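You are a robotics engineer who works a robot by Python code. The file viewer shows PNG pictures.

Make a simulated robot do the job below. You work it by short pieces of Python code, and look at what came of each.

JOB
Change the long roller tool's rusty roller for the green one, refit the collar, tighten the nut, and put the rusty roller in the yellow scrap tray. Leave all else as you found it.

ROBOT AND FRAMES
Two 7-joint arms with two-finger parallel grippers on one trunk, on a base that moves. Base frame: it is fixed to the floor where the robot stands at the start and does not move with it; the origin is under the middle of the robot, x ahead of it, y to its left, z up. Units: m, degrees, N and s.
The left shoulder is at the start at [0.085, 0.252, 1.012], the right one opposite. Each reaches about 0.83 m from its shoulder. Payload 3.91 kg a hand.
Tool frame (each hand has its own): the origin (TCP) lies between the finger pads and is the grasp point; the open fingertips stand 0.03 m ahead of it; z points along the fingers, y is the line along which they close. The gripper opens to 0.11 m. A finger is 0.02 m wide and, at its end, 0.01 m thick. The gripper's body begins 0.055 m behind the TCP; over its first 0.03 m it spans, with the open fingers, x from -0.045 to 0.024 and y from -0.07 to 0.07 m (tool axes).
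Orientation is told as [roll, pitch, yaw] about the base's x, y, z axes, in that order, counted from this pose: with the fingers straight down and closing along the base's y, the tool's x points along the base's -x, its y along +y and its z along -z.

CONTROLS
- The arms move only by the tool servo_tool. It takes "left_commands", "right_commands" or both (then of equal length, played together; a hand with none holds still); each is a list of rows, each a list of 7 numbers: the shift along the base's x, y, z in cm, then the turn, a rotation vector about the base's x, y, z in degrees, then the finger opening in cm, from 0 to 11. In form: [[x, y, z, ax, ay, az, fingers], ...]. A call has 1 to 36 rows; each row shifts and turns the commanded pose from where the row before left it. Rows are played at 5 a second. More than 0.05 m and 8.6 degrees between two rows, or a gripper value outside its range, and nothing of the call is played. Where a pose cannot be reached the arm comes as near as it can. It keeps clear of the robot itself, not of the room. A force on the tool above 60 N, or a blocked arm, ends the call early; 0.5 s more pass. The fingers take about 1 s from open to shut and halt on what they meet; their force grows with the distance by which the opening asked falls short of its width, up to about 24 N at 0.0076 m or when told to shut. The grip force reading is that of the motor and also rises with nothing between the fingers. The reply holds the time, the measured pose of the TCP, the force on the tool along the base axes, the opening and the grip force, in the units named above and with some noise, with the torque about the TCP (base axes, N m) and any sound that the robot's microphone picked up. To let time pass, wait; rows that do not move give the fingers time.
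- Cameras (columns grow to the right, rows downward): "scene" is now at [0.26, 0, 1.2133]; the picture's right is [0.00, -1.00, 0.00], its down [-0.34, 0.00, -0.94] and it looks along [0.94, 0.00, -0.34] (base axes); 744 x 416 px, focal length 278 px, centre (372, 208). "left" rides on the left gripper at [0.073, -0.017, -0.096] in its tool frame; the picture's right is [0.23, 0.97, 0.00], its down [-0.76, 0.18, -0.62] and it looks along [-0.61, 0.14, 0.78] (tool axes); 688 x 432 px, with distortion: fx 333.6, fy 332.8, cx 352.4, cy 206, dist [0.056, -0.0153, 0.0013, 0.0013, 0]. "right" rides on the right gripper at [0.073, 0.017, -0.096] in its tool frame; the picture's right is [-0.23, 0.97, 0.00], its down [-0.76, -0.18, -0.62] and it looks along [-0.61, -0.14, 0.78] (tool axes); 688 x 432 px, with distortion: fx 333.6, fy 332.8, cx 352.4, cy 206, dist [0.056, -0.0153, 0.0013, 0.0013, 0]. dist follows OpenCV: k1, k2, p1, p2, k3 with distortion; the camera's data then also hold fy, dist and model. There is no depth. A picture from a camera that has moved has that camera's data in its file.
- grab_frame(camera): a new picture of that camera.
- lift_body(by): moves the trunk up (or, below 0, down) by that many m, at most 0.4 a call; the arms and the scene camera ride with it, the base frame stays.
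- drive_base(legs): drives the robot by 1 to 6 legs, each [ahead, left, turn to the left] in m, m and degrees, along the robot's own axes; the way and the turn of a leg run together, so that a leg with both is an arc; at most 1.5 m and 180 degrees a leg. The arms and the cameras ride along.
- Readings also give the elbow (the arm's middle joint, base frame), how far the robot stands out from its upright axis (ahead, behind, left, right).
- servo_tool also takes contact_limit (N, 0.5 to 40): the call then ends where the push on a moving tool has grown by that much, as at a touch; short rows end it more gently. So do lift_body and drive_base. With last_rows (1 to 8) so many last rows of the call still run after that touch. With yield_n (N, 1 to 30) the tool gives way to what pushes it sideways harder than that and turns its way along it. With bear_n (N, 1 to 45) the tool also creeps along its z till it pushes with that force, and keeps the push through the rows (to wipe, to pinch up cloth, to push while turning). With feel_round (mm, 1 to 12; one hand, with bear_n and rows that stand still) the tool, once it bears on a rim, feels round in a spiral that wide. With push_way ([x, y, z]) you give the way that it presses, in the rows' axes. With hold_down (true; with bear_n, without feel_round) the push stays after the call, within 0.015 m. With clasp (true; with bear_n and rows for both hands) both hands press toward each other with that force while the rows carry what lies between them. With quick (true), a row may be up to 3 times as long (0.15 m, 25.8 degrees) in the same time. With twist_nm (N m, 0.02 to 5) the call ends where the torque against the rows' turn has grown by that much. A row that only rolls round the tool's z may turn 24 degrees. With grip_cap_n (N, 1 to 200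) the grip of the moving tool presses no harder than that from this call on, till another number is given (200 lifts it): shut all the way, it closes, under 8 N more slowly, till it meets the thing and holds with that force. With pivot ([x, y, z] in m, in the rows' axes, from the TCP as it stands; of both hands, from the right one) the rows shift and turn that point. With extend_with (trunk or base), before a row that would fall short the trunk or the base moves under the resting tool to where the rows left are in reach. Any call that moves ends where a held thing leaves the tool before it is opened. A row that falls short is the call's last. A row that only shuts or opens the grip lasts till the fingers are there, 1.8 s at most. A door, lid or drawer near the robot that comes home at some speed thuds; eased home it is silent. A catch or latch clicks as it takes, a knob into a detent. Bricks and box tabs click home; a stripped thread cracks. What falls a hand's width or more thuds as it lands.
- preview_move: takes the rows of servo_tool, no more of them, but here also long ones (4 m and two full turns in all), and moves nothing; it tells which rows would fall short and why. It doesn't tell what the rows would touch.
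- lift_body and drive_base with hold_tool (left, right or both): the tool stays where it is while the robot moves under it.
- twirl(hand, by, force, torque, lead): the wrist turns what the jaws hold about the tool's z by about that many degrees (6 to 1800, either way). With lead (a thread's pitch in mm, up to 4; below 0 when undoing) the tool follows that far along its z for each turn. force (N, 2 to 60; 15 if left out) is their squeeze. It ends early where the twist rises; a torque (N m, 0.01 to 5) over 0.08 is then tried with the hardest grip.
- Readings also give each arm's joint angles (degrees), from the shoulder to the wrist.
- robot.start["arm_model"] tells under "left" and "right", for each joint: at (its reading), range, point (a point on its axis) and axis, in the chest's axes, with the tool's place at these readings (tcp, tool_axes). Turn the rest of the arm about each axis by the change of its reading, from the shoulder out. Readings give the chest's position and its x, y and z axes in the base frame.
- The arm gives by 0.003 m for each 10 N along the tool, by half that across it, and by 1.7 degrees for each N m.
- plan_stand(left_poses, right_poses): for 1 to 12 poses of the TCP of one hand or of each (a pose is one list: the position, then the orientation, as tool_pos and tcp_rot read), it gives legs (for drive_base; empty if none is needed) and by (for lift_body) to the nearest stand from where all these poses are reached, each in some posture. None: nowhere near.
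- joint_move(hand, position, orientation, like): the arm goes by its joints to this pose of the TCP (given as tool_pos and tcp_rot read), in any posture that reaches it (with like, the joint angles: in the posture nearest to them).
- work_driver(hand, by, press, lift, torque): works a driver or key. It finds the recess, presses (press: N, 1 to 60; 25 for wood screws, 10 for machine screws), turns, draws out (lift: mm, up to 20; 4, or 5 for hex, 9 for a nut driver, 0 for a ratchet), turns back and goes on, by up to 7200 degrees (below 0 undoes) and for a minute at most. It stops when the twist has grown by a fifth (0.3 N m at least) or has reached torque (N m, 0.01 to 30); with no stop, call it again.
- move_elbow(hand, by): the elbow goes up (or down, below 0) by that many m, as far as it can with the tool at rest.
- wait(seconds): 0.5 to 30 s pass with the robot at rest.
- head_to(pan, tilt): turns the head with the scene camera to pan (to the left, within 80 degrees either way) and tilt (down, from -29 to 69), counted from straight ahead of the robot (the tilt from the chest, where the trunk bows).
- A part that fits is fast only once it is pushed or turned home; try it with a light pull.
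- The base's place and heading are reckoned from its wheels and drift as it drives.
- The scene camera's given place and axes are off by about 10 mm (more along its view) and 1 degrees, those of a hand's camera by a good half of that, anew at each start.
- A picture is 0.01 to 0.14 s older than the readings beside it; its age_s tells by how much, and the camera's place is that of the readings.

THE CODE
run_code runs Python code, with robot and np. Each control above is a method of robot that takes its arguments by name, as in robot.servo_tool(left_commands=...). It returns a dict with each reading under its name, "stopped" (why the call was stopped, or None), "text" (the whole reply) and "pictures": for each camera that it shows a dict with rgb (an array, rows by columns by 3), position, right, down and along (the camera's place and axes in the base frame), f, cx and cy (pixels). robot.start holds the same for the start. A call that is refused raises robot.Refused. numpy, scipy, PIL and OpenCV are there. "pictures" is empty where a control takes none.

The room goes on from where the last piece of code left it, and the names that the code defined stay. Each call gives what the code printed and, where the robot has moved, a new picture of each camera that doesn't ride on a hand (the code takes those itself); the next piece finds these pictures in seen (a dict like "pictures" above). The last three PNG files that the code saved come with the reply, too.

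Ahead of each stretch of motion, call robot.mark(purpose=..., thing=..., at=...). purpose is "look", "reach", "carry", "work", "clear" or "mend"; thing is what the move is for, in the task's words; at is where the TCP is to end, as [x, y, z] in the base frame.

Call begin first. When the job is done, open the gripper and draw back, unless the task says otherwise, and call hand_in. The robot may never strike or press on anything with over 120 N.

Request:
begin()

```text
The code runs in /workdir/runs/start0.
clock: 0.0
left_tool_pos: [0.3568, 0.0832, 1.1277]
left_tcp_rot: [-0.1, -0.1, 0.2]
left_contact_force: [-0.2, -0.4, 1.2]
left_torque: [0.0, 0.02, 0.03]
left_opening: 0.1101
left_grip_force: 0.0
left_joint angles: [152.7, 22.5, -64.3, 103.8, 127.1, -115.2, 96.1]
left_elbow: [0.3606, 0.353, 1.1705]
right_tool_pos: [0.3358, -0.2694, 1.1623]
right_tcp_rot: [0.0, 0.0, 0.0]
right_contact_force: [0.0, 1.4, 0.0]
right_torque: [-0.04, 0.01, 0.02]
right_opening: 0.1098
right_grip_force: 0.1
right_joint angles: [34.0, 137.0, 42.1, 108.4, 148.1, -100.9, 43.9]
right_elbow: [0.1122, -0.4666, 1.2686]
trunk travel left (down, up): [-0.272, 0.242]
robot x, y, heading: [-0.0036, -0.0049, -0.1]
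stands out: [0.437, 0.319, 0.424, 0.545]
chest position: [0.0694, 0.0011, 1.0231]
chest axes: [[0.8185, 0.0, -0.5745], [0.0, 1.0, 0.0], [0.5745, 0.0, 0.8185]]
head pan, tilt: [0.0, 20.1]
at 0 s; pictures: scene
```

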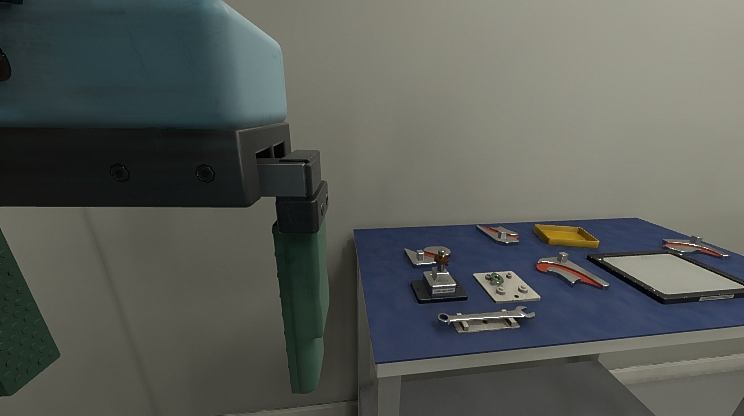

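```python
import json
from PIL import Image
s=robot.start
for k,v in s.items():
    if k!='pictures': print(k, v)
for c,p in s['pictures'].items():
    print(c,{k:(v if k!='rgb' else v.shape) for k,v in p.items()})
def save(p,name,box=None,sc=1):
    im=Image.fromarray(p['rgb'] if isinstance(p,dict) else p)
    if box: im=im.crop(box)
    if sc!=1: im=im.resize((int(im.width*sc),int(im.height*sc)),Image.BICUBIC)
    im.save(name)
save(s['pictures']['scene'],'a.png',(340,190,744,416),4)
r=robot.grab_frame(camera='right'); print(r.keys()); save(r['pictures']['right'],'r.png')
r=robot.grab_frame(camera='left'); save(r['pictures']['left'],'l.png')
```

```text
stopped None
text clock: 0.0
left_tool_pos: [0.3568, 0.0832, 1.1277]
left_tcp_rot: [-0.1, -0.1, 0.2]
left_contact_force: [-0.2, -0.4, 1.2]
left_torque: [0.0, 0.02, 0.03]
left_opening: 0.1101
left_grip_force: 0.0
left_joint angles: [152.7, 22.5, -64.3, 103.8, 127.1, -115.2, 96.1]
left_elbow: [0.3606, 0.353, 1.1705]
right_tool_pos: [0.3358, -0.2694, 1.1623]
right_tcp_rot: [0.0, 0.0, 0.0]
right_contact_force: [0.0, 1.4, 0.0]
right_torque: [-0.04, 0.01, 0.02]
right_opening: 0.1098
right_grip_force: 0.1
right_joint angles: [34.0, 137.0, 42.1, 108.4, 148.1, -100.9, 43.9]
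right_elbow: [0.1122, -0.4666, 1.2686]
trunk travel left (down, up): [-0.272, 0.242]
robot x, y, heading: [-0.0036, -0.0049, -0.1]
stands out: [0.437, 0.319, 0.424, 0.545]
chest position: [0.0694, 0.0011, 1.0231]
chest axes: [[0.8185, 0.0, -0.5745], [0.0, 1.0, 0.0], [0.5745, 0.0, 0.8185]]
head pan, tilt: [0.0, 20.1]
clock 0.0
left_tool_pos [0.3568, 0.0832, 1.1277]
left_tcp_rot [-0.1, -0.1, 0.2]
left_contact_force [-0.2, -0.4, 1.2]
left_torque [0.0, 0.02, 0.03]
left_opening 0.1101
left_grip_force 0.0
left_joint angles [152.7, 22.5, -64.3, 103.8, 127.1, -115.2, 96.1]
left_elbow [0.3606, 0.353, 1.1705]
right_tool_pos [0.3358, -0.2694, 1.1623]
right_tcp_rot [0.0, 0.0, 0.0]
right_contact_force [0.0, 1.4, 0.0]
right_torque [-0.04, 0.01, 0.02]
right_opening 0.1098
right_grip_force 0.1
right_joint angles [34.0, 137.0, 42.1, 108.4, 148.1, -100.9, 43.9]
right_elbow [0.1122, -0.4666, 1.2686]
trunk travel left (down, up) [-0.272, 0.242]
robot x, y, heading [-0.0036, -0.0049, -0.1]
stands out [0.437, 0.319, 0.424, 0.545]
chest position [0.0694, 0.0011, 1.0231]
chest axes [[0.8185, 0.0, -0.5745], [0.0, 1.0, 0.0], [0.5745, 0.0, 0.8185]]
head pan, tilt [0.0, 20.1]
arm_model {'left': {'at': [152.72, 22.47, -64.3, 103.82, 127.13, -115.17, 96.08], 'range': [[-66.0, 170.0], [-23.0, 147.0], [-147.0, 147.0], [2.0, 144.0], [-164.0, 164.0], [-115.0, 115.0], [-172.0, 172.0]], 'point': [[0.02, 0.182, 0.0], [0.02, 0.252, 0.0], [0.0623, 0.2902, 0.082], [0.1541, 0.3542, 0.2885], [0.1332, 0.2709, 0.3449], [0.0659, 0.083, 0.4064], [0.0975, 0.0829, 0.3614]], 'axis': [[0.0, -1.0, 0.0], [-0.8888, 0.0, 0.4583], [-0.4235, -0.3823, -0.8213], [0.8768, -0.4007, -0.2656], [0.3222, 0.8998, -0.2941], [-0.8138, 0.1045, -0.5716], [-0.5747, 0.0006, 0.8183]], 'slides': [False, False, False, False, False, False, False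], 'tcp': [0.1751, 0.0828, 0.2509], 'tool_axes': [[-0.8183, -0.0014, -0.5747], [-0.0008, 1.0, -0.0013], [0.5747, -0.0006, -0.8183]]}, 'right': {'at': [33.99, 137.0, 42.08, 108.44, 148.1, -100.88, 43.88], 'range': [[-66.0, 170.0], [-23.0, 147.0], [-147.0, 147.0], [2.0, 144.0], [-164.0, 164.0], [-115.0, 115.0], [-172.0, 172.0]], 'point': [[0.02, -0.182, 0.0], [0.02, -0.252, 0.0], [-0.0208, -0.3201, 0.0605], [-0.1053, -0.4643, 0.2256], [-0.0672, -0.4121, 0.3056], [0.0311, -0.2699, 0.4228], [0.0627, -0.2699, 0.3778]], 'axis': [[0.0, -1.0, 0.0], [-0.8291, 0.0, -0.5591], [-0.4089, -0.682, 0.6064], [-0.8387, 0.5428, 0.045], [0.4707, 0.6807, 0.5613], [0.5672, -0.7208, 0.3985], [0.5748, -0.0001, -0.8183]], 'slides': [False, False, False, False, False, False, False], 'tcp': [0.1403, -0.2699, 0.2674], 'tool_axes': [[-0.8183, -0.0001, -0.5748], [0.0, 1.0, -0.0001], [0.5748, -0.0001, -0.8183]]}}
scene {'position': array([0.26  , 0.    , 1.2133]), 'right': array([ 0., -1.,  0.]), 'down': array([-0.3429,  0.    , -0.9394]), 'along': array([ 0.9394,  0.    , -0.3429]), 'f': 277.6, 'cx': 372.0, 'cy': 208.0, 'age_s': 0.024, 'rgb': (416, 744, 3)}
right {'position': array([ 0.265 , -0.2521,  1.2586]), 'right': array([0.2268, 0.974 , 0.    ]), 'down': array([ 0.7615, -0.1773,  0.6235]), 'along': array([ 0.6073, -0.1413, -0.7818]), 'f': 333.6, 'cx': 352.4, 'cy': 206.0, 'fy': 332.8, 'dist': array([ 0.056 , -0.0153,  0.0013,  0.0013,  0.    ]), 'model': 'radial', 'age_s': 0.037, 'rgb': (432, 688, 3)}
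left {'position': array([0.2839, 0.0652, 1.2253]), 'right': array([-0.2289,  0.9734, -0.0015]), 'down': array([0.7613, 0.18  , 0.6228]), 'along': array([ 0.6066,  0.1414, -0.7823]), 'f': 333.6, 'cx': 352.4, 'cy': 206.0, 'fy': 332.8, 'dist': array([ 0.056 , -0.0153,  0.0013,  0.0013,  0.    ]), 'model': 'radial', 'age_s': 0.035, 'rgb': (432, 688, 3)}
dict_keys(['stopped', 'text', 'taken', 'pictures'])
at 0 s; pictures: a.png, r.png, l.png
```

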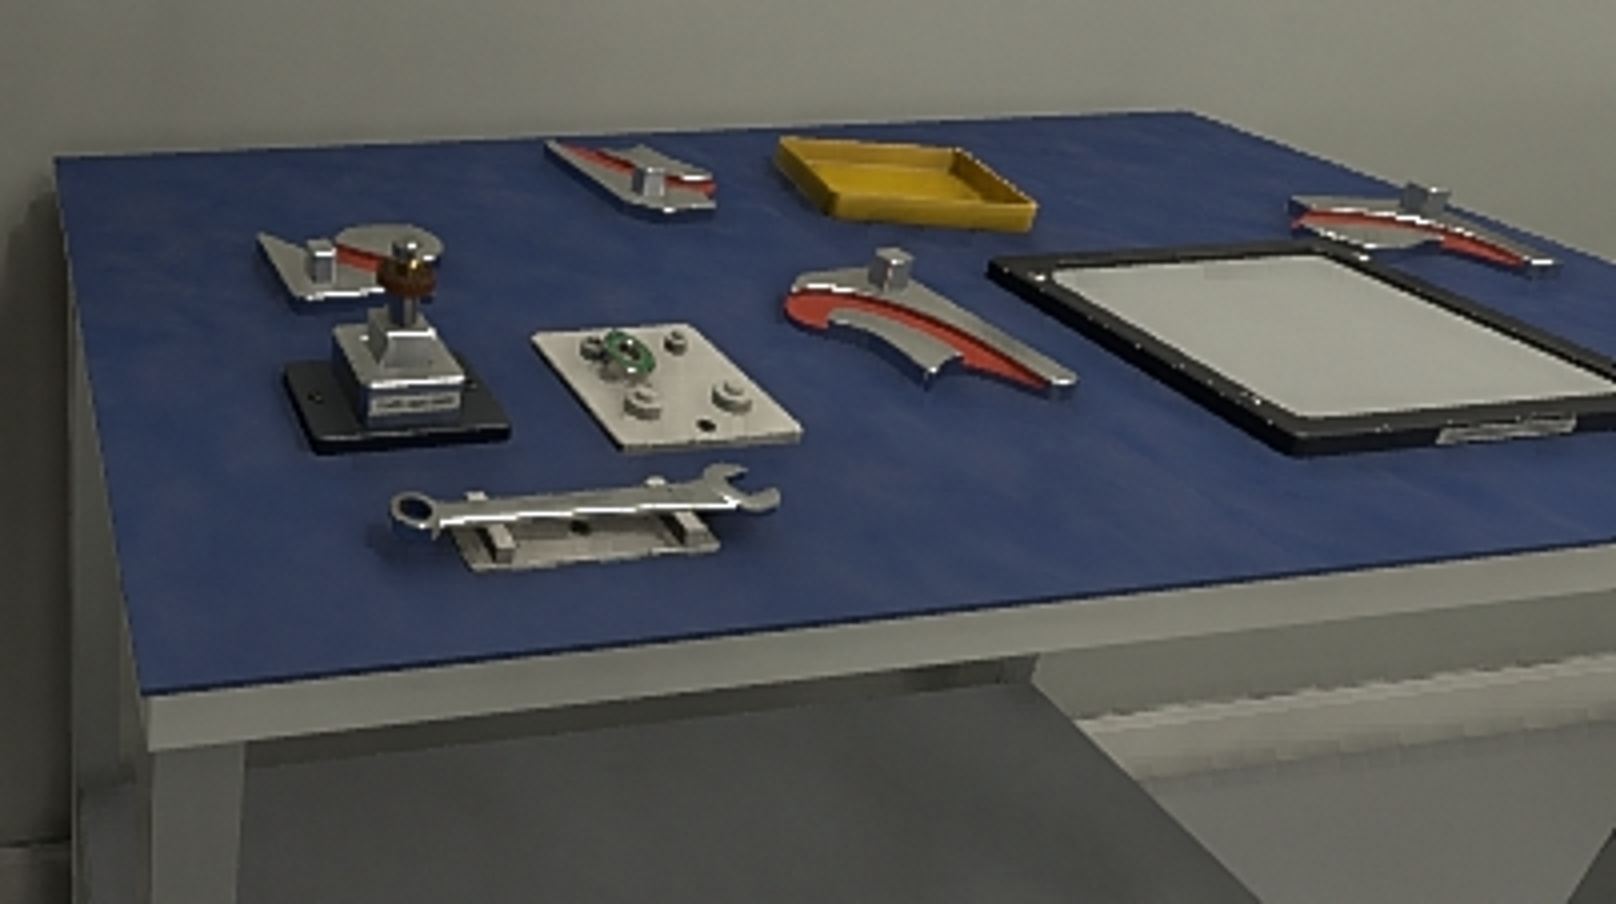

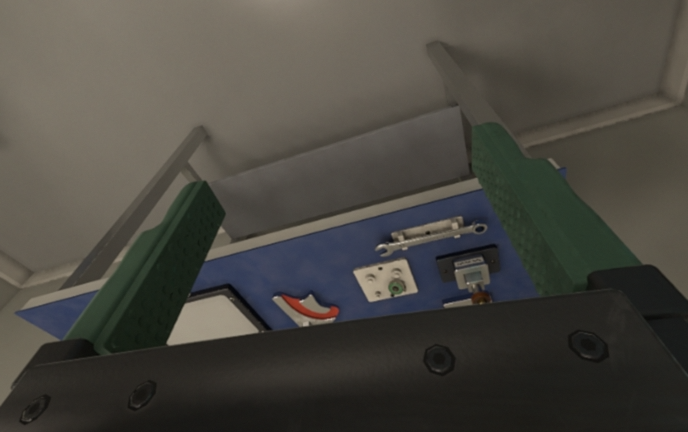

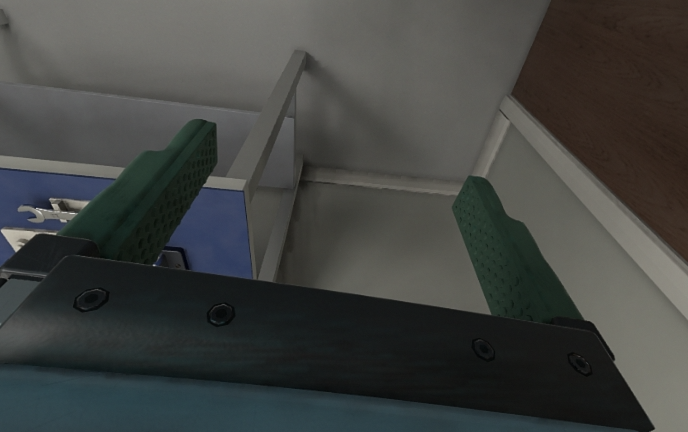

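```python
import cv2
from scipy.spatial.transform import Rotation as Rot
np.set_printoptions(precision=4,suppress=True,linewidth=160)
def ray(p,u,v):
    fx=p['f']; fy=p.get('fy',fx)
    if 'dist' in p and p['dist'] is not None:
        K=np.array([[fx,0,p['cx']],[0,fy,p['cy']],[0,0,1.]])
        x,y=cv2.undistortPoints(np.array([[[u,v]]],float),K,np.array(p['dist'],float))[0,0]
    else: x,y=(u-p['cx'])/fx,(v-p['cy'])/fy
    d=np.array(p['along'])+x*np.array(p['right'])+y*np.array(p['down'])
    return np.array(p['position']),d/np.linalg.norm(d)
def proj(p,P):
    P=np.atleast_2d(np.array(P,float))-np.array(p['position'])
    c=np.stack([P@p['right'],P@p['down'],P@p['along']],1)
    fx=p['f']; fy=p.get('fy',fx)
    K=np.array([[fx,0,p['cx']],[0,fy,p['cy']],[0,0,1.]])
    d=np.array(p['dist'],float) if 'dist' in p else np.zeros(5)
    return cv2.projectPoints(c,np.zeros(3),np.zeros(3),K,d)[0][:,0].squeeze()
def onz(p,u,v,z):
    o,d=ray(p,u,v); return o+d*(z-o[2])/d[2]
def tri(obs):
    A=np.zeros((3,3));b=np.zeros(3);R=[]
    for p,u,v in obs:
        o,d=ray(p,u,v);M=np.eye(3)-np.outer(d,d);A+=M;b+=M@o;R.append((o,M))
    X=np.linalg.solve(A,b)
    return X,[round(float(np.linalg.norm(M@(X-o))),4) for o,M in R]
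def grab(c): return robot.grab_frame(camera=c)['pictures'][c]
S0=s['pictures']['scene'];R0=s['pictures']['right'];L0=s['pictures']['left']
print('ring',tri([(S0,443.2,317.5),(R0,480,229)]))
print('green',tri([(S0,496.5,278),(R0,397,286)]))
print('rusty',tri([(S0,442.3,259.5),(R0,481,297)]))
print('corner',tri([(S0,375.5,363),(L0,245,191)]))
print('hole',tri([(S0,516.5,296.3),(R0,380,268)]))
save(R0,'r.png',(330,190,560,320),6)
```

```text
ring (array([ 0.6779, -0.1325,  0.8457]), [0.0024, 0.0024])
green (array([ 0.8069, -0.2878,  0.8409]), [0.0006, 0.0006])
rusty (array([ 0.7761, -0.1491,  0.9091]), [0.0005, 0.0005])
corner (array([ 0.5411, -0.0058,  0.8948]), [0.0051, 0.0051])
hole (array([ 0.7598, -0.3128,  0.8281]), [0.0008, 0.0008])
at 0 s; pictures: r.png
```

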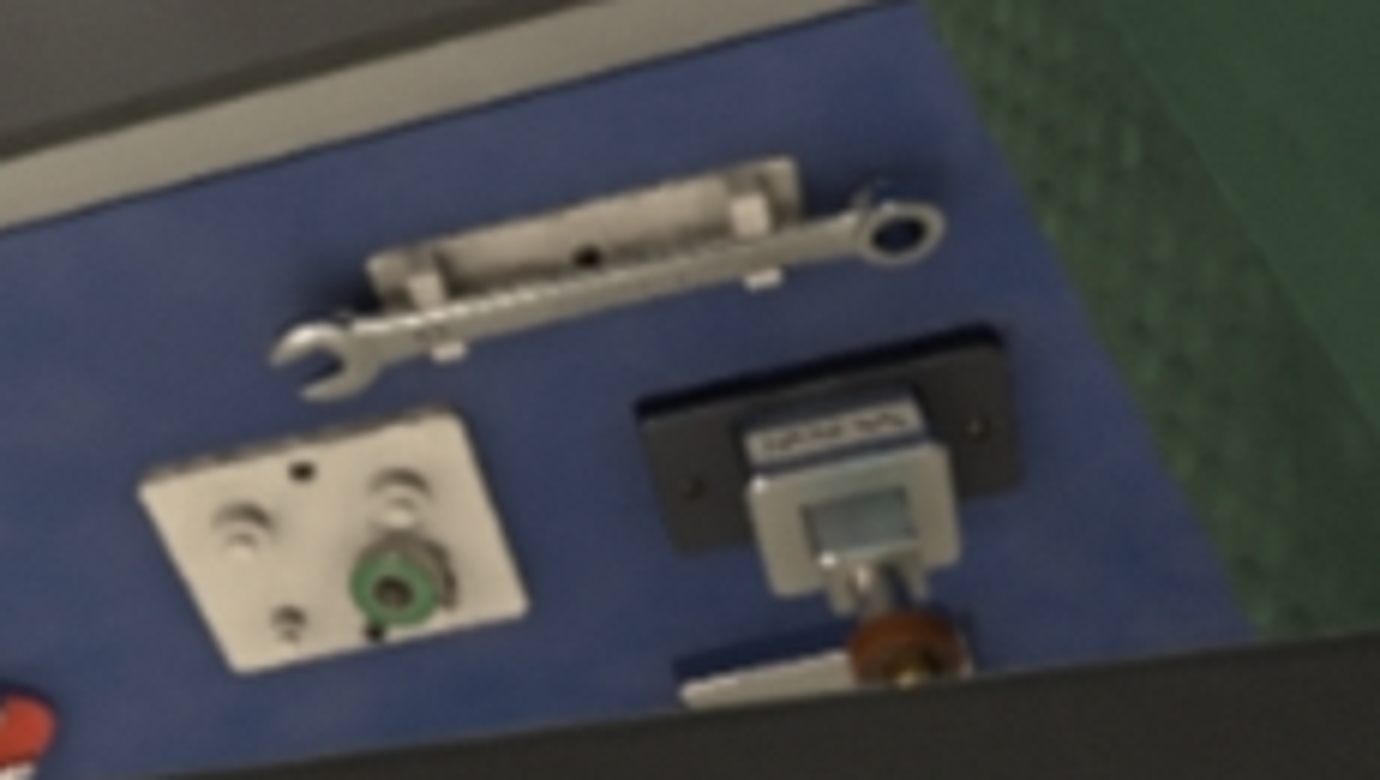

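```python
zt=0.822
for n,(u,v) in dict(cornerNL=(375.5,363),edgeNR=(740,325),cornerFL=(353.5,229.3),cornerFR=(637,218),tray=(567,240),trayNL=(548,245),trayNR=(598,247.5),plateNL=(495.5,302.5),plateNR=(540,300),baseNL=(419,303),baseNR=(467,300),wrOpen=(527,312)).items():
    print(n,onz(S0,u,v,zt))
print(onz(L0,245,191,zt))
print(onz(R0,330,229,zt),onz(R0,480,190,zt))
```

```text
cornerNL [ 0.5974 -0.0057  0.822 ]
edgeNR [ 0.681  -0.7021  0.822 ]
cornerFL [1.121  0.0628 0.822 ]
cornerFR [ 1.2229 -0.9915  0.822 ]
tray [ 1.0404 -0.6092  0.822 ]
trayNL [ 1.0071 -0.53    0.822 ]
trayNR [ 0.9913 -0.6685  0.822 ]
plateNL [ 0.7458 -0.2627  0.822 ]
plateNR [ 0.7539 -0.362   0.822 ]
baseNL [ 0.7442 -0.0997  0.822 ]
baseNR [ 0.7539 -0.2047  0.822 ]
wrOpen [ 0.7167 -0.3144  0.822 ]
[ 0.6055 -0.0238  0.822 ]
[ 0.646  -0.3815  0.822 ] [ 0.6183 -0.125   0.822 ]
at 0 s; pictures: none, as the robot has not moved
```

```python
rp=[[0.78,-0.15,0.93,0,0,7],[0.78,-0.15,0.93,0,0,60],[0.78,-0.15,0.93,0,0,-60],[0.78,-0.15,1.02,0,0,7],[0.80,-0.29,0.85,0,0,7],[1.04,-0.60,0.87,0,0,7],[0.69,-0.24,0.85,0,0,97]]
lp=[[0.69,-0.22,0.85,0,0,-83],[0.70,-0.1,0.95,0,0,0]]
r=robot.plan_stand(right_poses=rp); print(r['text'])
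r=robot.plan_stand(right_poses=rp,left_poses=lp); print(r['text'])
```

```text
legs: [[0.375, -0.3, 0.0], [0.0, 0.0, 30.0]]
by: 0.0
legs: [[0.375, -0.3, 0.0], [0.0, 0.0, 30.0]]
by: 0.0
at 0 s; pictures: scene
```

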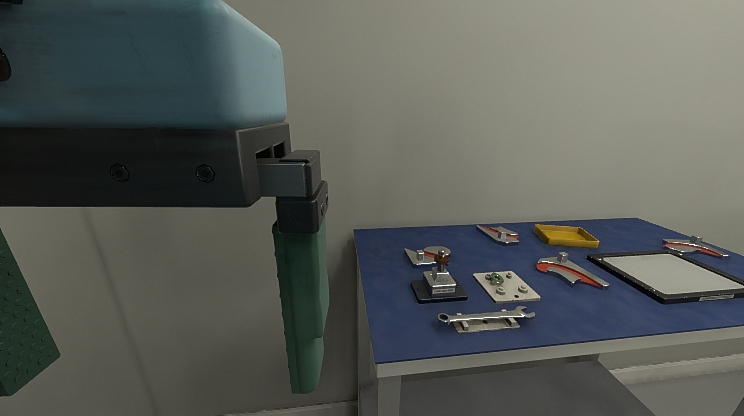

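```python
robot.mark(purpose="look",thing="the bench and the floor before it",at=list(s['right_tool_pos']))
r=robot.head_to(pan=0,tilt=52); print(r['text'])
```

```text
clock: 1.0
left_tool_pos: [0.3568, 0.0832, 1.1277]
left_tcp_rot: [-0.1, -0.1, 0.2]
left_contact_force: [0.4, 0.3, -0.5]
left_torque: [0.0, 0.04, 0.0]
left_opening: 0.1101
left_grip_force: 0.1
left_joint angles: [152.7, 22.5, -64.3, 103.8, 127.1, -115.2, 96.1]
left_elbow: [0.3606, 0.353, 1.1705]
right_tool_pos: [0.3358, -0.2694, 1.1623]
right_tcp_rot: [0.0, 0.0, 0.0]
right_contact_force: [-0.3, 0.7, 0.1]
right_torque: [0.04, -0.01, -0.01]
right_opening: 0.1098
right_grip_force: 0.0
right_joint angles: [34.0, 137.0, 42.1, 108.4, 148.1, -100.9, 43.9]
right_elbow: [0.1122, -0.4666, 1.2686]
trunk travel left (down, up): [-0.272, 0.242]
robot x, y, heading: [-0.0036, -0.0049, -0.1]
stands out: [0.437, 0.319, 0.424, 0.545]
chest position: [0.0694, 0.0011, 1.0231]
chest axes: [[0.8185, 0.0, -0.5745], [0.0, 1.0, 0.0], [0.5745, 0.0, 0.8185]]
head pan, tilt: [0.0, 21.7]
cut short: leg 1
at 1 s; pictures: scene
```

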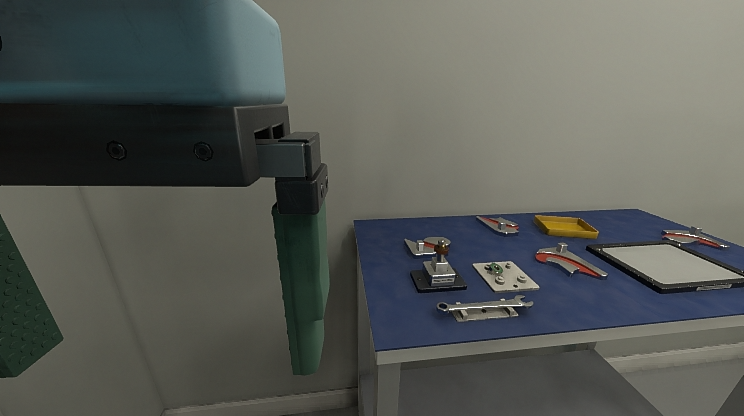

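```python
from scipy.optimize import least_squares
AM=s['arm_model']
R_down=np.array([[-1,0,0],[0,1,0],[0,0,-1.]])  # columns tool axes
def rpy2R(rpy): return Rot.from_euler('xyz',rpy,degrees=True).as_matrix()@R_down
def R2rpy(R): return Rot.from_matrix(R@R_down.T).as_euler('xyz',degrees=True)
def fk(hand,q):
    m=AM[hand]; R=np.eye(3); t=np.zeros(3); pts=[]
    for i in range(7):
        p=np.array(m['point'][i]);a=np.array(m['axis'][i]);a=a/np.linalg.norm(a)
        pts.append(R@p+t)
        Ri=Rot.from_rotvec(a*np.radians(q[i]-m['at'][i])).as_matrix()
        t=R@(p-Ri@p)+t; R=R@Ri
    return R@np.array(m['tcp'])+t, R@np.array(m['tool_axes']).T, np.array(pts)
CH_R=np.array(s['chest axes']).T; CH_P=np.array([0.073,0.006,1.0231])
def chest(x,y,h,dz=0):
    Rz=Rot.from_euler('z',h,degrees=True).as_matrix()
    return Rz@CH_P+[x,y,dz], Rz@CH_R
def ik(hand,P,rpy,ch,q0,w=0.0004):
    cp,cR=ch; Pc=cR.T@(np.array(P)-cp); Rc=cR.T@rpy2R(rpy)
    rg=np.array(AM[hand]['range']); q0=np.clip(q0,rg[:,0]+1,rg[:,1]-1)
    def f(q):
        p,R,_=fk(hand,q)
        return np.r_[(p-Pc)*10,Rot.from_matrix(R@Rc.T).as_rotvec()*2,(q-q0)*w*0.1]
    o=least_squares(f,q0,bounds=(rg[:,0],rg[:,1]),x_scale=30,max_nfev=80)
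    p,R,pts=fk(hand,o.x)
    return o.x, np.linalg.norm(f(o.x)[:6]), cR@pts[3]+cp, np.minimum(o.x-rg[:,0],rg[:,1]-o.x).min()
def sols(hand,P,rpy,ch,n=25):
    rg=np.array(AM[hand]['range']); out=[]; rs=np.random.RandomState(0)
    for i in range(n):
        q,e,el,mg=ik(hand,P,rpy,ch,rg[:,0]+rs.rand(7)*(rg[:,1]-rg[:,0]))
        if e<0.01: out.append((mg,q,el))
    out.sort(key=lambda a:-a[0]); return out
for dz in (0,0.12,0.22):
    ch=chest(0,0,0,dz)
    for hand,P,rpy in (('left',[0.41,0.05,0.845],[0,0,-90]),('right',[0.50,0.11,0.95],[0,0,45])):
        print(dz,hand)
        for mg,q,el in sols(hand,P,rpy,ch,16)[:5]: print('  ',round(mg),q.round(),el.round(2))
```

```text
0 left
   0 [ 167.   10. -128.  118.  -58.   51.  172.] [0.35 0.29 1.22]
0 right
   16 [ 150.   -7. -101.   70.  -62.   87. -151.] [ 0.39 -0.18  1.14]
   0 [ 123.  -11.  -63.   70.   78. -115.   33.] [ 0.41 -0.16  1.02]
   0 [ 123.  -11.  -63.   70.   78. -115.   33.] [ 0.41 -0.16  1.02]
   0 [ 123.  -11.  -63.   70. -102.  115. -147.] [ 0.41 -0.16  1.02]
   0 [ 123.  -11.  -63.   70.   78. -115.   33.] [ 0.41 -0.16  1.02]
0.12 left
   0 [  83.   17.  -63.  115. -125.  115.  171.] [0.34 0.33 0.92]
   0 [  85.   18.  -65.  115. -123.  113.  172.] [0.34 0.33 0.93]
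0.12 right
   16 [ 139.   -7. -107.   75.  -71.   76. -147.] [ 0.41 -0.18  1.2 ]
   0 [ 103.  -11.  -60.   75.   57. -115.   28.] [ 0.39 -0.16  1.02]
   0 [ 103.  -11.  -60.   75.   57. -115.   28.] [ 0.39 -0.16  1.02]
   0 [ 103.  -11.  -60.   75. -123.  115. -152.] [ 0.39 -0.16  1.02]
   0 [ 103.  -11.  -60.   75.   57. -115.   28.] [ 0.39 -0.16  1.02]
0.22 left
   12 [  74.   18.  -68.  107.   44. -103.  -17.] [0.3  0.34 0.99]
   5 [  65.   14.  -57.  107.   34. -110.  -25.] [0.27 0.31 0.95]
   4 [  63.   12.  -55.  107. -148.  111.  153.] [0.26 0.31 0.95]
   0 [ 122.   14. -123.  107. -104.   59. -172.] [0.42 0.31 1.2 ]
   0 [  87.   21.  -82.  107. -126.   93.  172.] [0.34 0.35 1.04]
0.22 right
   15 [ 128.   -8. -111.   73.  -81.   71. -146.] [ 0.41 -0.17  1.24]
   9 [  94.  -10.  -65.   73. -130.  106. -156.] [ 0.37 -0.16  1.07]
   0 [  82.  -17.  -47.   73.   26. -115.   12.] [ 0.33 -0.13  1.03]
   0 [  82.  -17.  -47.   73.   26. -115.   12.] [ 0.33 -0.13  1.03]
   0 [  82.  -17.  -47.   73.   26. -115.   12.] [ 0.33 -0.13  1.03]
at 1 s; pictures: none, as the robot has not moved
```

```python
ST=dict(r)
def upd(r):
    global ST
    if 'left_tool_pos' in r or 'right_tool_pos' in r: ST={**ST,**{k:v for k,v in r.items() if k!='pictures'}}
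    return r
def pose(h): return np.array(ST[h+'_tool_pos']), rpy2R(ST[h+'_tcp_rot'])
def ease(n):
    t=np.linspace(0,1,n+1); 
    return 0.5*t+0.5*(3*t**2-2*t**3) if n>2 else t
def nrows(P0,R0_,P1,R1,v=0.03,w=6.):
    return max(1,int(np.ceil(np.linalg.norm(P1-P0)/v)),int(np.ceil(np.degrees(Rot.from_matrix(R1@R0_.T).magnitude())/w)))
def seg(P0,Ra,P1,Rb,g0,g1,n):
    rv=np.degrees(Rot.from_matrix(Rb@Ra.T).as_rotvec()); e=ease(n); out=[]
    for i in range(n):
        d=e[i+1]-e[i]
        out.append([*map(float,(np.array(P1)-P0)*100*d),*map(float,rv*d),float(g0+(g1-g0)*e[i+1])])
    return out
def show(r,hs=('left','right')):
    print('t',r.get('clock'),'stopped:',r['stopped'])
    for h in hs:
        if h+'_tool_pos' in r: print(h,r[h+'_tool_pos'],r[h+'_tcp_rot'],'F',r[h+'_contact_force'],'T',r[h+'_torque'],'open',r[h+'_opening'],'grip',r[h+'_grip_force'],'q',r[h+'_joint angles'])
    known=('clock','left_','right_','trunk','robot x','stands','chest','head')
    for l in r['text'].split('\n'):
        if not l.startswith(known) or 'mean' in l: print('  >',l)
PL,RL=pose('left');PR,RR=pose('right')
n=8
rl=seg(PL,RL,np.array([0.42,0.22,1.10]),rpy2R([0,0,-45]),11,6,n)
rr=seg(PR,RR,np.array([0.44,-0.22,1.10]),rpy2R([0,0,30]),11,6,n)
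print(robot.preview_move(left_commands=rl,right_commands=rr)['text'])
```

```text
every row is in reach
at 1 s; pictures: scene
```

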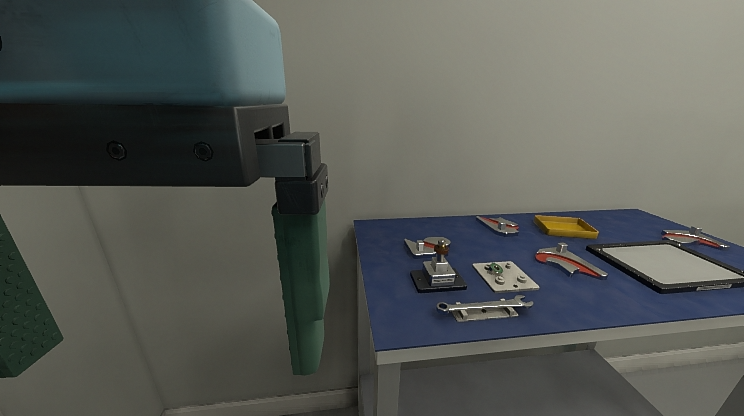

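```python
rl=seg(PL,RL,np.array([0.42,0.22,1.08]),rpy2R([0,0,-45]),11,11,n)
rr=seg(PR,RR,np.array([0.44,-0.22,1.08]),rpy2R([0,0,30]),11,11,n)
robot.mark(purpose="reach",thing="ready place for the long roller tool",at=[0.42,0.22,1.08])
r=upd(robot.servo_tool(left_commands=rl,right_commands=rr)); show(r)
robot.mark(purpose="look",thing="the bench",at=[0.42,0.22,1.08])
r=upd(robot.head_to(pan=0,tilt=54)); print(r['text'])
```

```text
t 3.0 stopped: None
left [0.4198, 0.2211, 1.0806] [-0.4, 0.1, -45.4] F [-0.9, 0.3, 0.0] T [0.0, 0.0, 0.02] open 0.1101 grip 0.0 q [150.2, 45.9, -73.9, 108.1, 120.2, -115.1, 26.3]
right [0.4427, -0.2193, 1.0805] [-0.1, 0.1, 29.9] F [0.4, 0.0, 1.0] T [-0.03, 0.01, -0.02] open 0.1098 grip 0.0 q [4.2, 139.7, 58.5, 104.1, 133.2, -92.5, 22.2]
  > left joints allow a turn about the tool's z of: [190.0, -150.0]
  > right joints allow a turn about the tool's z of: [160.0, -210.0]
clock: 4.4
left_tool_pos: [0.4187, 0.2212, 1.0812]
left_tcp_rot: [-0.3, 0.1, -45.2]
left_contact_force: [0.1, -0.3, 0.0]
left_torque: [0.0, 0.0, -0.01]
left_opening: 0.1101
left_grip_force: 0.0
left_joint angles: [150.2, 45.9, -73.9, 108.2, 120.2, -115.1, 26.6]
left_elbow: [0.3115, 0.4693, 1.1277]
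right_tool_pos: [0.4425, -0.2196, 1.0806]
right_tcp_rot: [-0.1, 0.2, 29.8]
right_contact_force: [-0.3, -0.4, -0.4]
right_torque: [-0.01, 0.02, 0.01]
right_opening: 0.1098
right_grip_force: 0.0
right_joint angles: [4.3, 139.6, 58.5, 104.1, 133.2, -92.4, 22.3]
right_elbow: [0.2383, -0.4493, 1.235]
trunk travel left (down, up): [-0.272, 0.242]
robot x, y, heading: [-0.0036, -0.0049, -0.1]
stands out: [0.494, 0.319, 0.544, 0.526]
chest position: [0.0694, 0.0011, 1.0232]
chest axes: [[0.8186, 0.0, -0.5744], [0.0, 1.0, 0.0], [0.5744, 0.0, 0.8186]]
head pan, tilt: [0.0, 54.1]
at 4 s; pictures: scene
```

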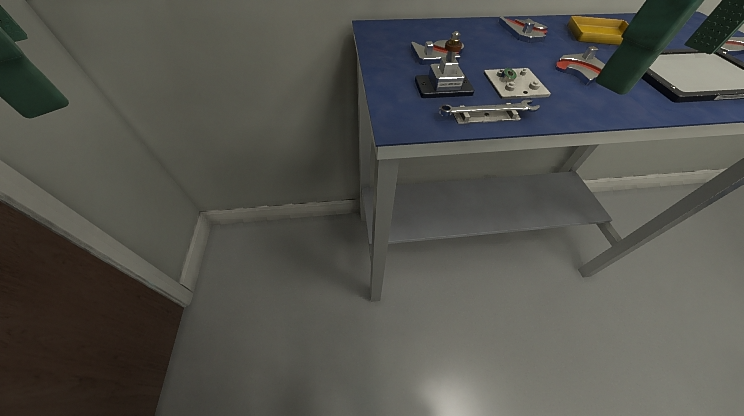

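```python
S1=seen['scene']; print({k:v for k,v in S1.items() if k!='rgb'})
print('legL',onz(S1,375,301,0),'legR',onz(S1,585,277,0),'bottom',onz(S1,372,415,0))
print('edge',onz(S1,377,146.5,zt),onz(S1,740,123,zt))
for z in (0.15,0.2,0.25): print('shelf',onz(S1,390,242,z),onz(S1,612,220,z))
R1=grab('right');L1=grab('left');save(R1,'r.png');save(L1,'l.png')
```

```text
{'position': array([0.2345, 0.    , 1.1555]), 'right': array([ 0., -1.,  0.]), 'down': array([-0.8099,  0.    , -0.5866]), 'along': array([ 0.5866,  0.    , -0.8099]), 'f': 277.6, 'cx': 372.0, 'cy': 208.0, 'age_s': 0.029}
legL [ 0.5965 -0.0124  0.    ] legR [ 0.7003 -0.9277  0.    ] bottom [0.2185 0.     0.    ]
edge [ 0.6102 -0.0088  0.822 ] [ 0.6761 -0.7014  0.822 ]
shelf [ 0.7903 -0.0739  0.15  ] [ 0.8985 -1.0408  0.15  ]
shelf [ 0.7627 -0.0703  0.2   ] [ 0.8655 -0.989   0.2   ]
shelf [ 0.735  -0.0666  0.25  ] [ 0.8325 -0.9373  0.25  ]
at 4 s; pictures: r.png, l.png
```

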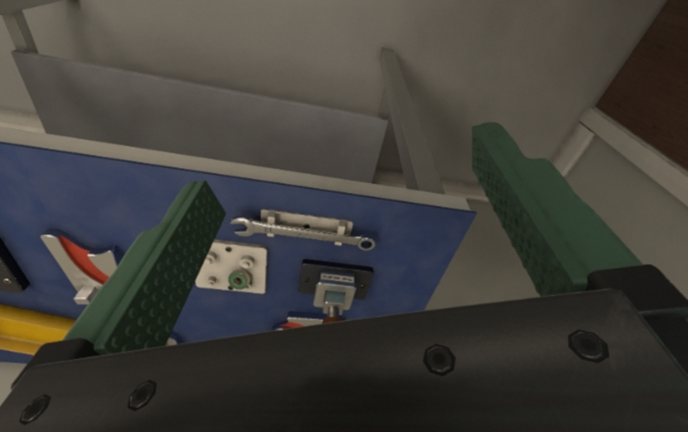

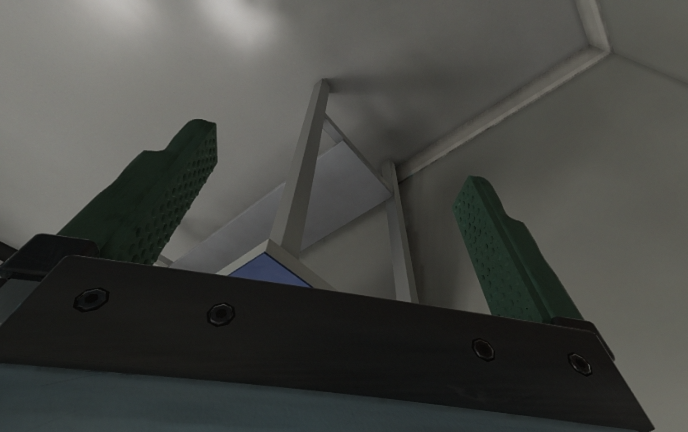

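```python
robot.mark(purpose="reach",thing="the long roller tool on the bench",at=[0.72,0.03,1.08])
r=upd(robot.drive_base(legs=[[0.31,-0.25,6.0]])); print(r['text'])
S2=grab('scene');R2=grab('right');L2=grab('left');save(R2,'r.png');save(L2,'l.png')
save(S2,'a.png',(250,100,550,330),5)
```

```text
clock: 7.0
left_tool_pos: [0.7175, 0.0351, 1.0812]
left_tcp_rot: [-0.3, 0.2, -39.1]
left_contact_force: [-0.1, -0.5, -0.6]
left_torque: [0.02, 0.0, 0.02]
left_opening: 0.1101
left_grip_force: 0.1
left_joint angles: [150.2, 45.9, -73.9, 108.2, 120.2, -115.1, 26.6]
left_elbow: [0.5797, 0.2757, 1.1258]
right_tool_pos: [0.7886, -0.4001, 1.0793]
right_tcp_rot: [0.0, 0.2, 35.8]
right_contact_force: [1.5, -0.3, 0.4]
right_torque: [0.01, 0.06, -0.01]
right_opening: 0.1098
right_grip_force: 0.0
right_joint angles: [4.2, 139.6, 58.5, 104.1, 133.3, -92.4, 22.3]
right_elbow: [0.6042, -0.6465, 1.238]
trunk travel left (down, up): [-0.272, 0.242]
robot x, y, heading: [0.3203, -0.2266, 6.4]
stands out: [0.496, 0.318, 0.542, 0.528]
chest position: [0.3925, -0.2212, 1.0232]
chest axes: [[0.8131, 0.0889, -0.5753], [-0.1079, 0.9942, 0.0012], [0.572, 0.0611, 0.818]]
head pan, tilt: [0.0, 54.1]
at 7 s; pictures: scene, r.png, l.png, a.png
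```

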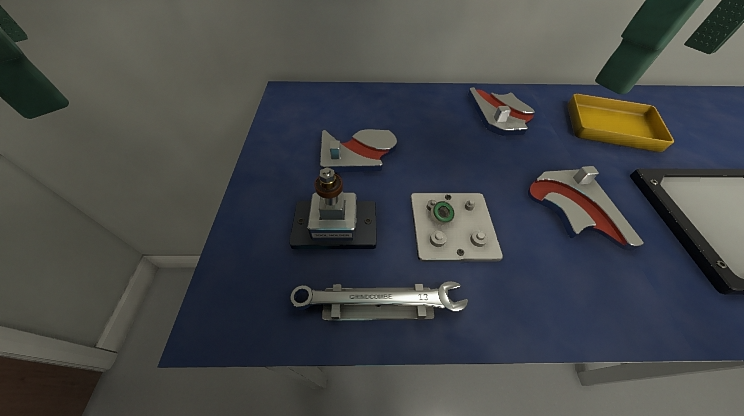

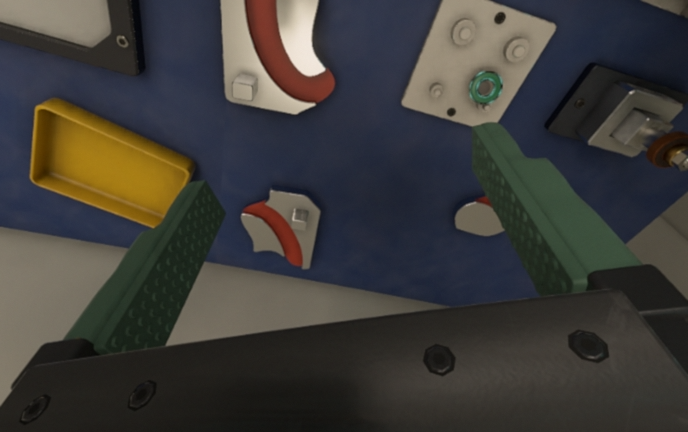

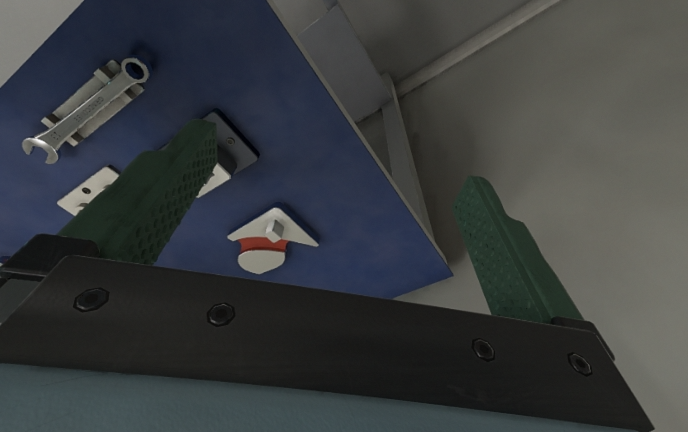

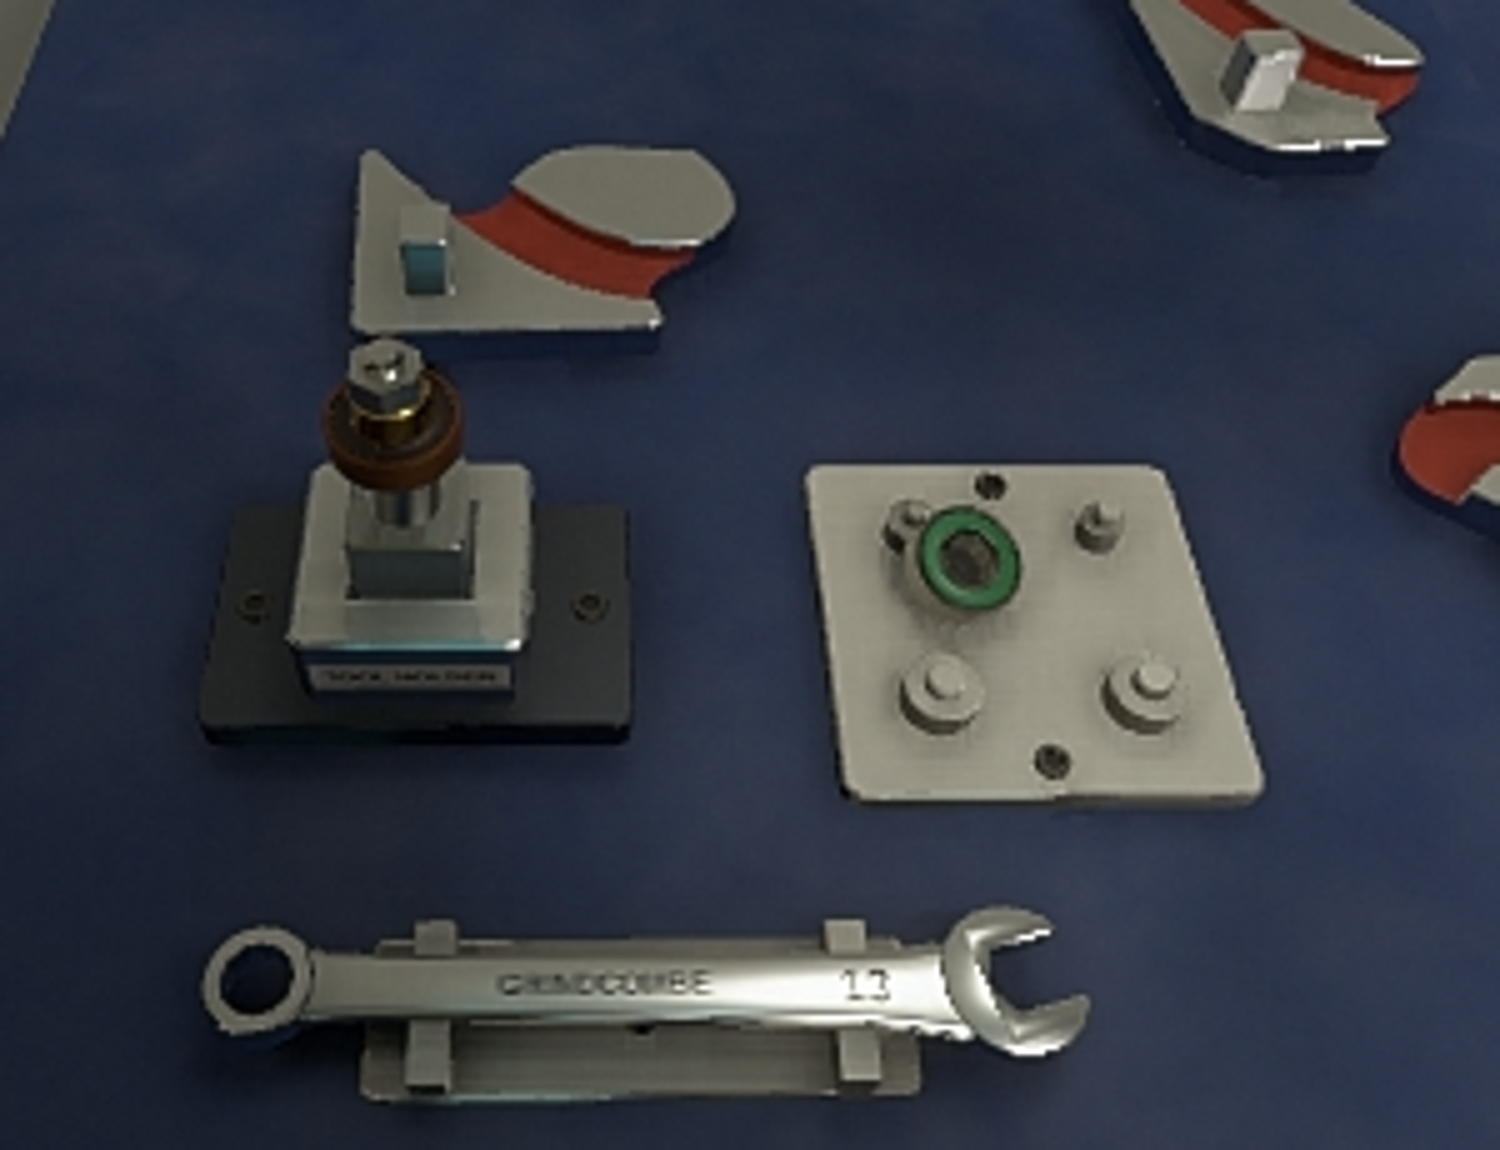

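```python
def grabn(c,n=6):
    ps=[grab(c) for i in range(n)]
    p=dict(ps[-1]); a=np.mean([q['rgb'].astype(float) for q in ps],0); p['rgb']=np.clip(a+0.5,0,255).astype(np.uint8); p['_n']=float(np.abs(ps[0]['rgb'].astype(float)-ps[-1]['rgb']).mean())
    return p
from PIL import ImageDraw
def zoom(p,name,cx,cy,w,h=None,sc=None,gam=0.8,pts=None,lines=None,step=10):
    h=h or w; sc=sc or max(1,int(1100/max(w,h)))
    x0=int(round(cx-w/2));y0=int(round(cy-h/2))
    a=(255*(p['rgb']/255.)**gam).astype(np.uint8)
    im=Image.fromarray(a).crop((x0,y0,x0+w,y0+h)).resize((w*sc,h*sc),Image.LANCZOS)
    d=ImageDraw.Draw(im); T=lambda u,v:((u-x0+0.5)*sc,(v-y0+0.5)*sc)
    for u in range((x0//step+1)*step,x0+w,step):
        X=T(u,0)[0]; d.line([X,0,X,10],fill='yellow'); d.text((X+2,10),str(u),fill='yellow')
    for v in range((y0//step+1)*step,y0+h,step):
        Y=T(0,v)[1]; d.line([0,Y,10,Y],fill='yellow'); d.text((12,Y-5),str(v),fill='yellow')
    if pts is not None:
        for u,v in np.atleast_2d(pts):
            X,Y=T(u,v); d.line([X-5,Y,X+5,Y],fill='magenta'); d.line([X,Y-5,X,Y+5],fill='magenta')
    for i,L in enumerate(lines or []):
        d.line([T(u,v) for u,v in L],fill=['red','lime','cyan','magenta','yellow'][i%5])
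    if name: im.save(name); print(name,'u=%.1f+X/%d v=%.1f+Y/%d'%(x0-0.5,sc,y0-0.5,sc))
    return im
S2=grabn('scene');R2=grabn('right');L2=grabn('left'); print(S2['_n'],R2['_n'],L2['_n'])
for p in (S2,R2,L2): print(p['position'],p['right'],p['along'])
zoom(S2,'a.png',455,225,110,90); zoom(R2,'b.png',480,65,170,130); zoom(S2,'c.png',332,205,100,90)
```

```text
0.799390853322305 8.001437787108815 6.819727067183463
[ 0.5576 -0.2037  1.1552] [ 0.1075 -0.9942 -0.0012] [ 0.582   0.0639 -0.8107]
[ 0.7188 -0.4287  1.1757] [-0.3876  0.9218  0.0007] [ 0.5716  0.241  -0.7843]
[0.6509 0.0684 1.1765] [ 0.436   0.8999 -0.0047] [ 0.5561 -0.2735 -0.7849]
a.png u=399.5+X/10 v=179.5+Y/10
b.png u=394.5+X/6 v=-0.5+Y/6
c.png u=281.5+X/11 v=159.5+Y/11
at 7 s; pictures: a.png, b.png, c.png
```

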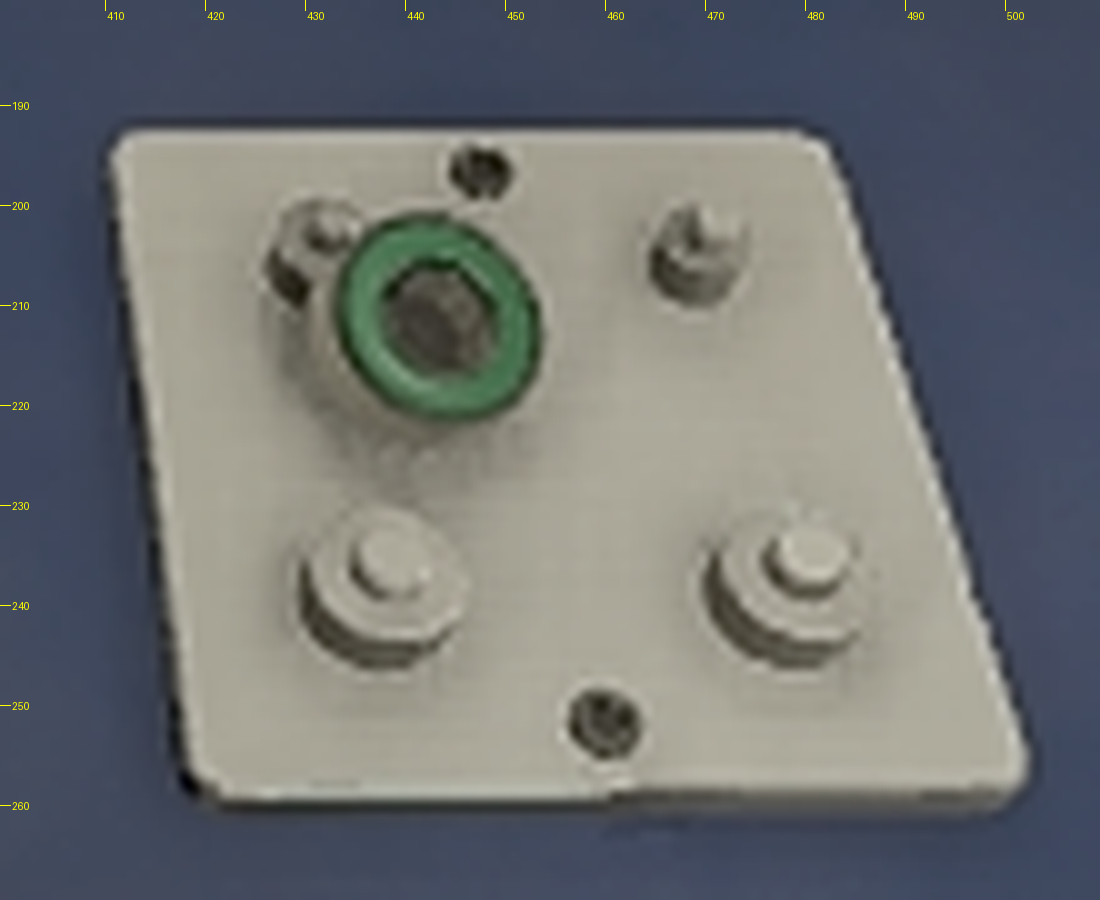

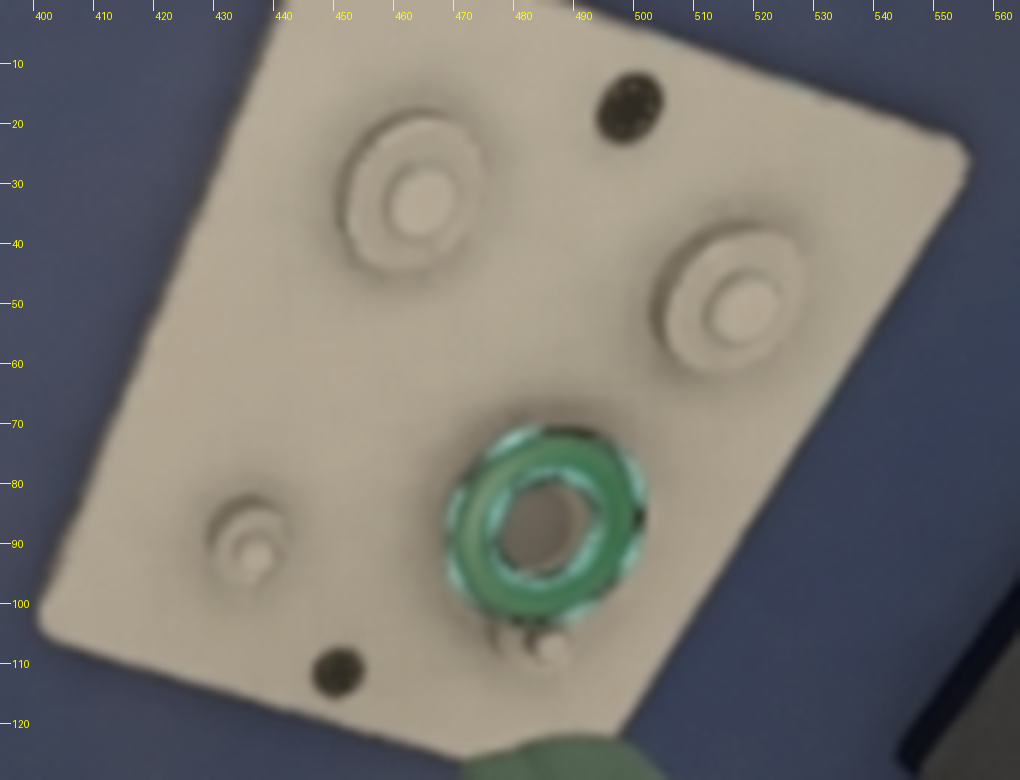

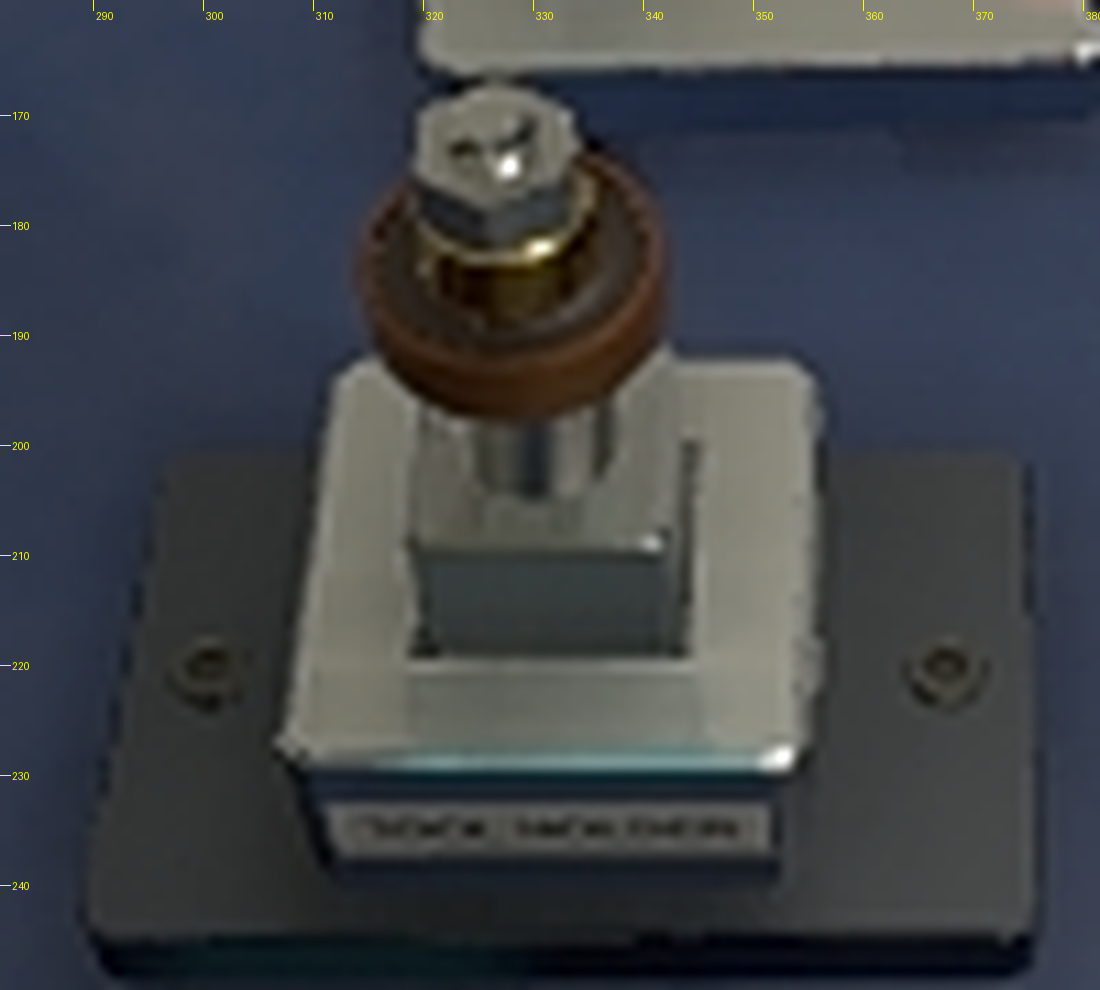

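```python
zoom(S2,'a.png',380,300,190,60,sc=8); zoom(L2,'b.png',88,110,150,130)
```

```text
a.png u=284.5+X/8 v=269.5+Y/8
b.png u=12.5+X/7 v=44.5+Y/7
at 7 s; pictures: a.png, b.png
```

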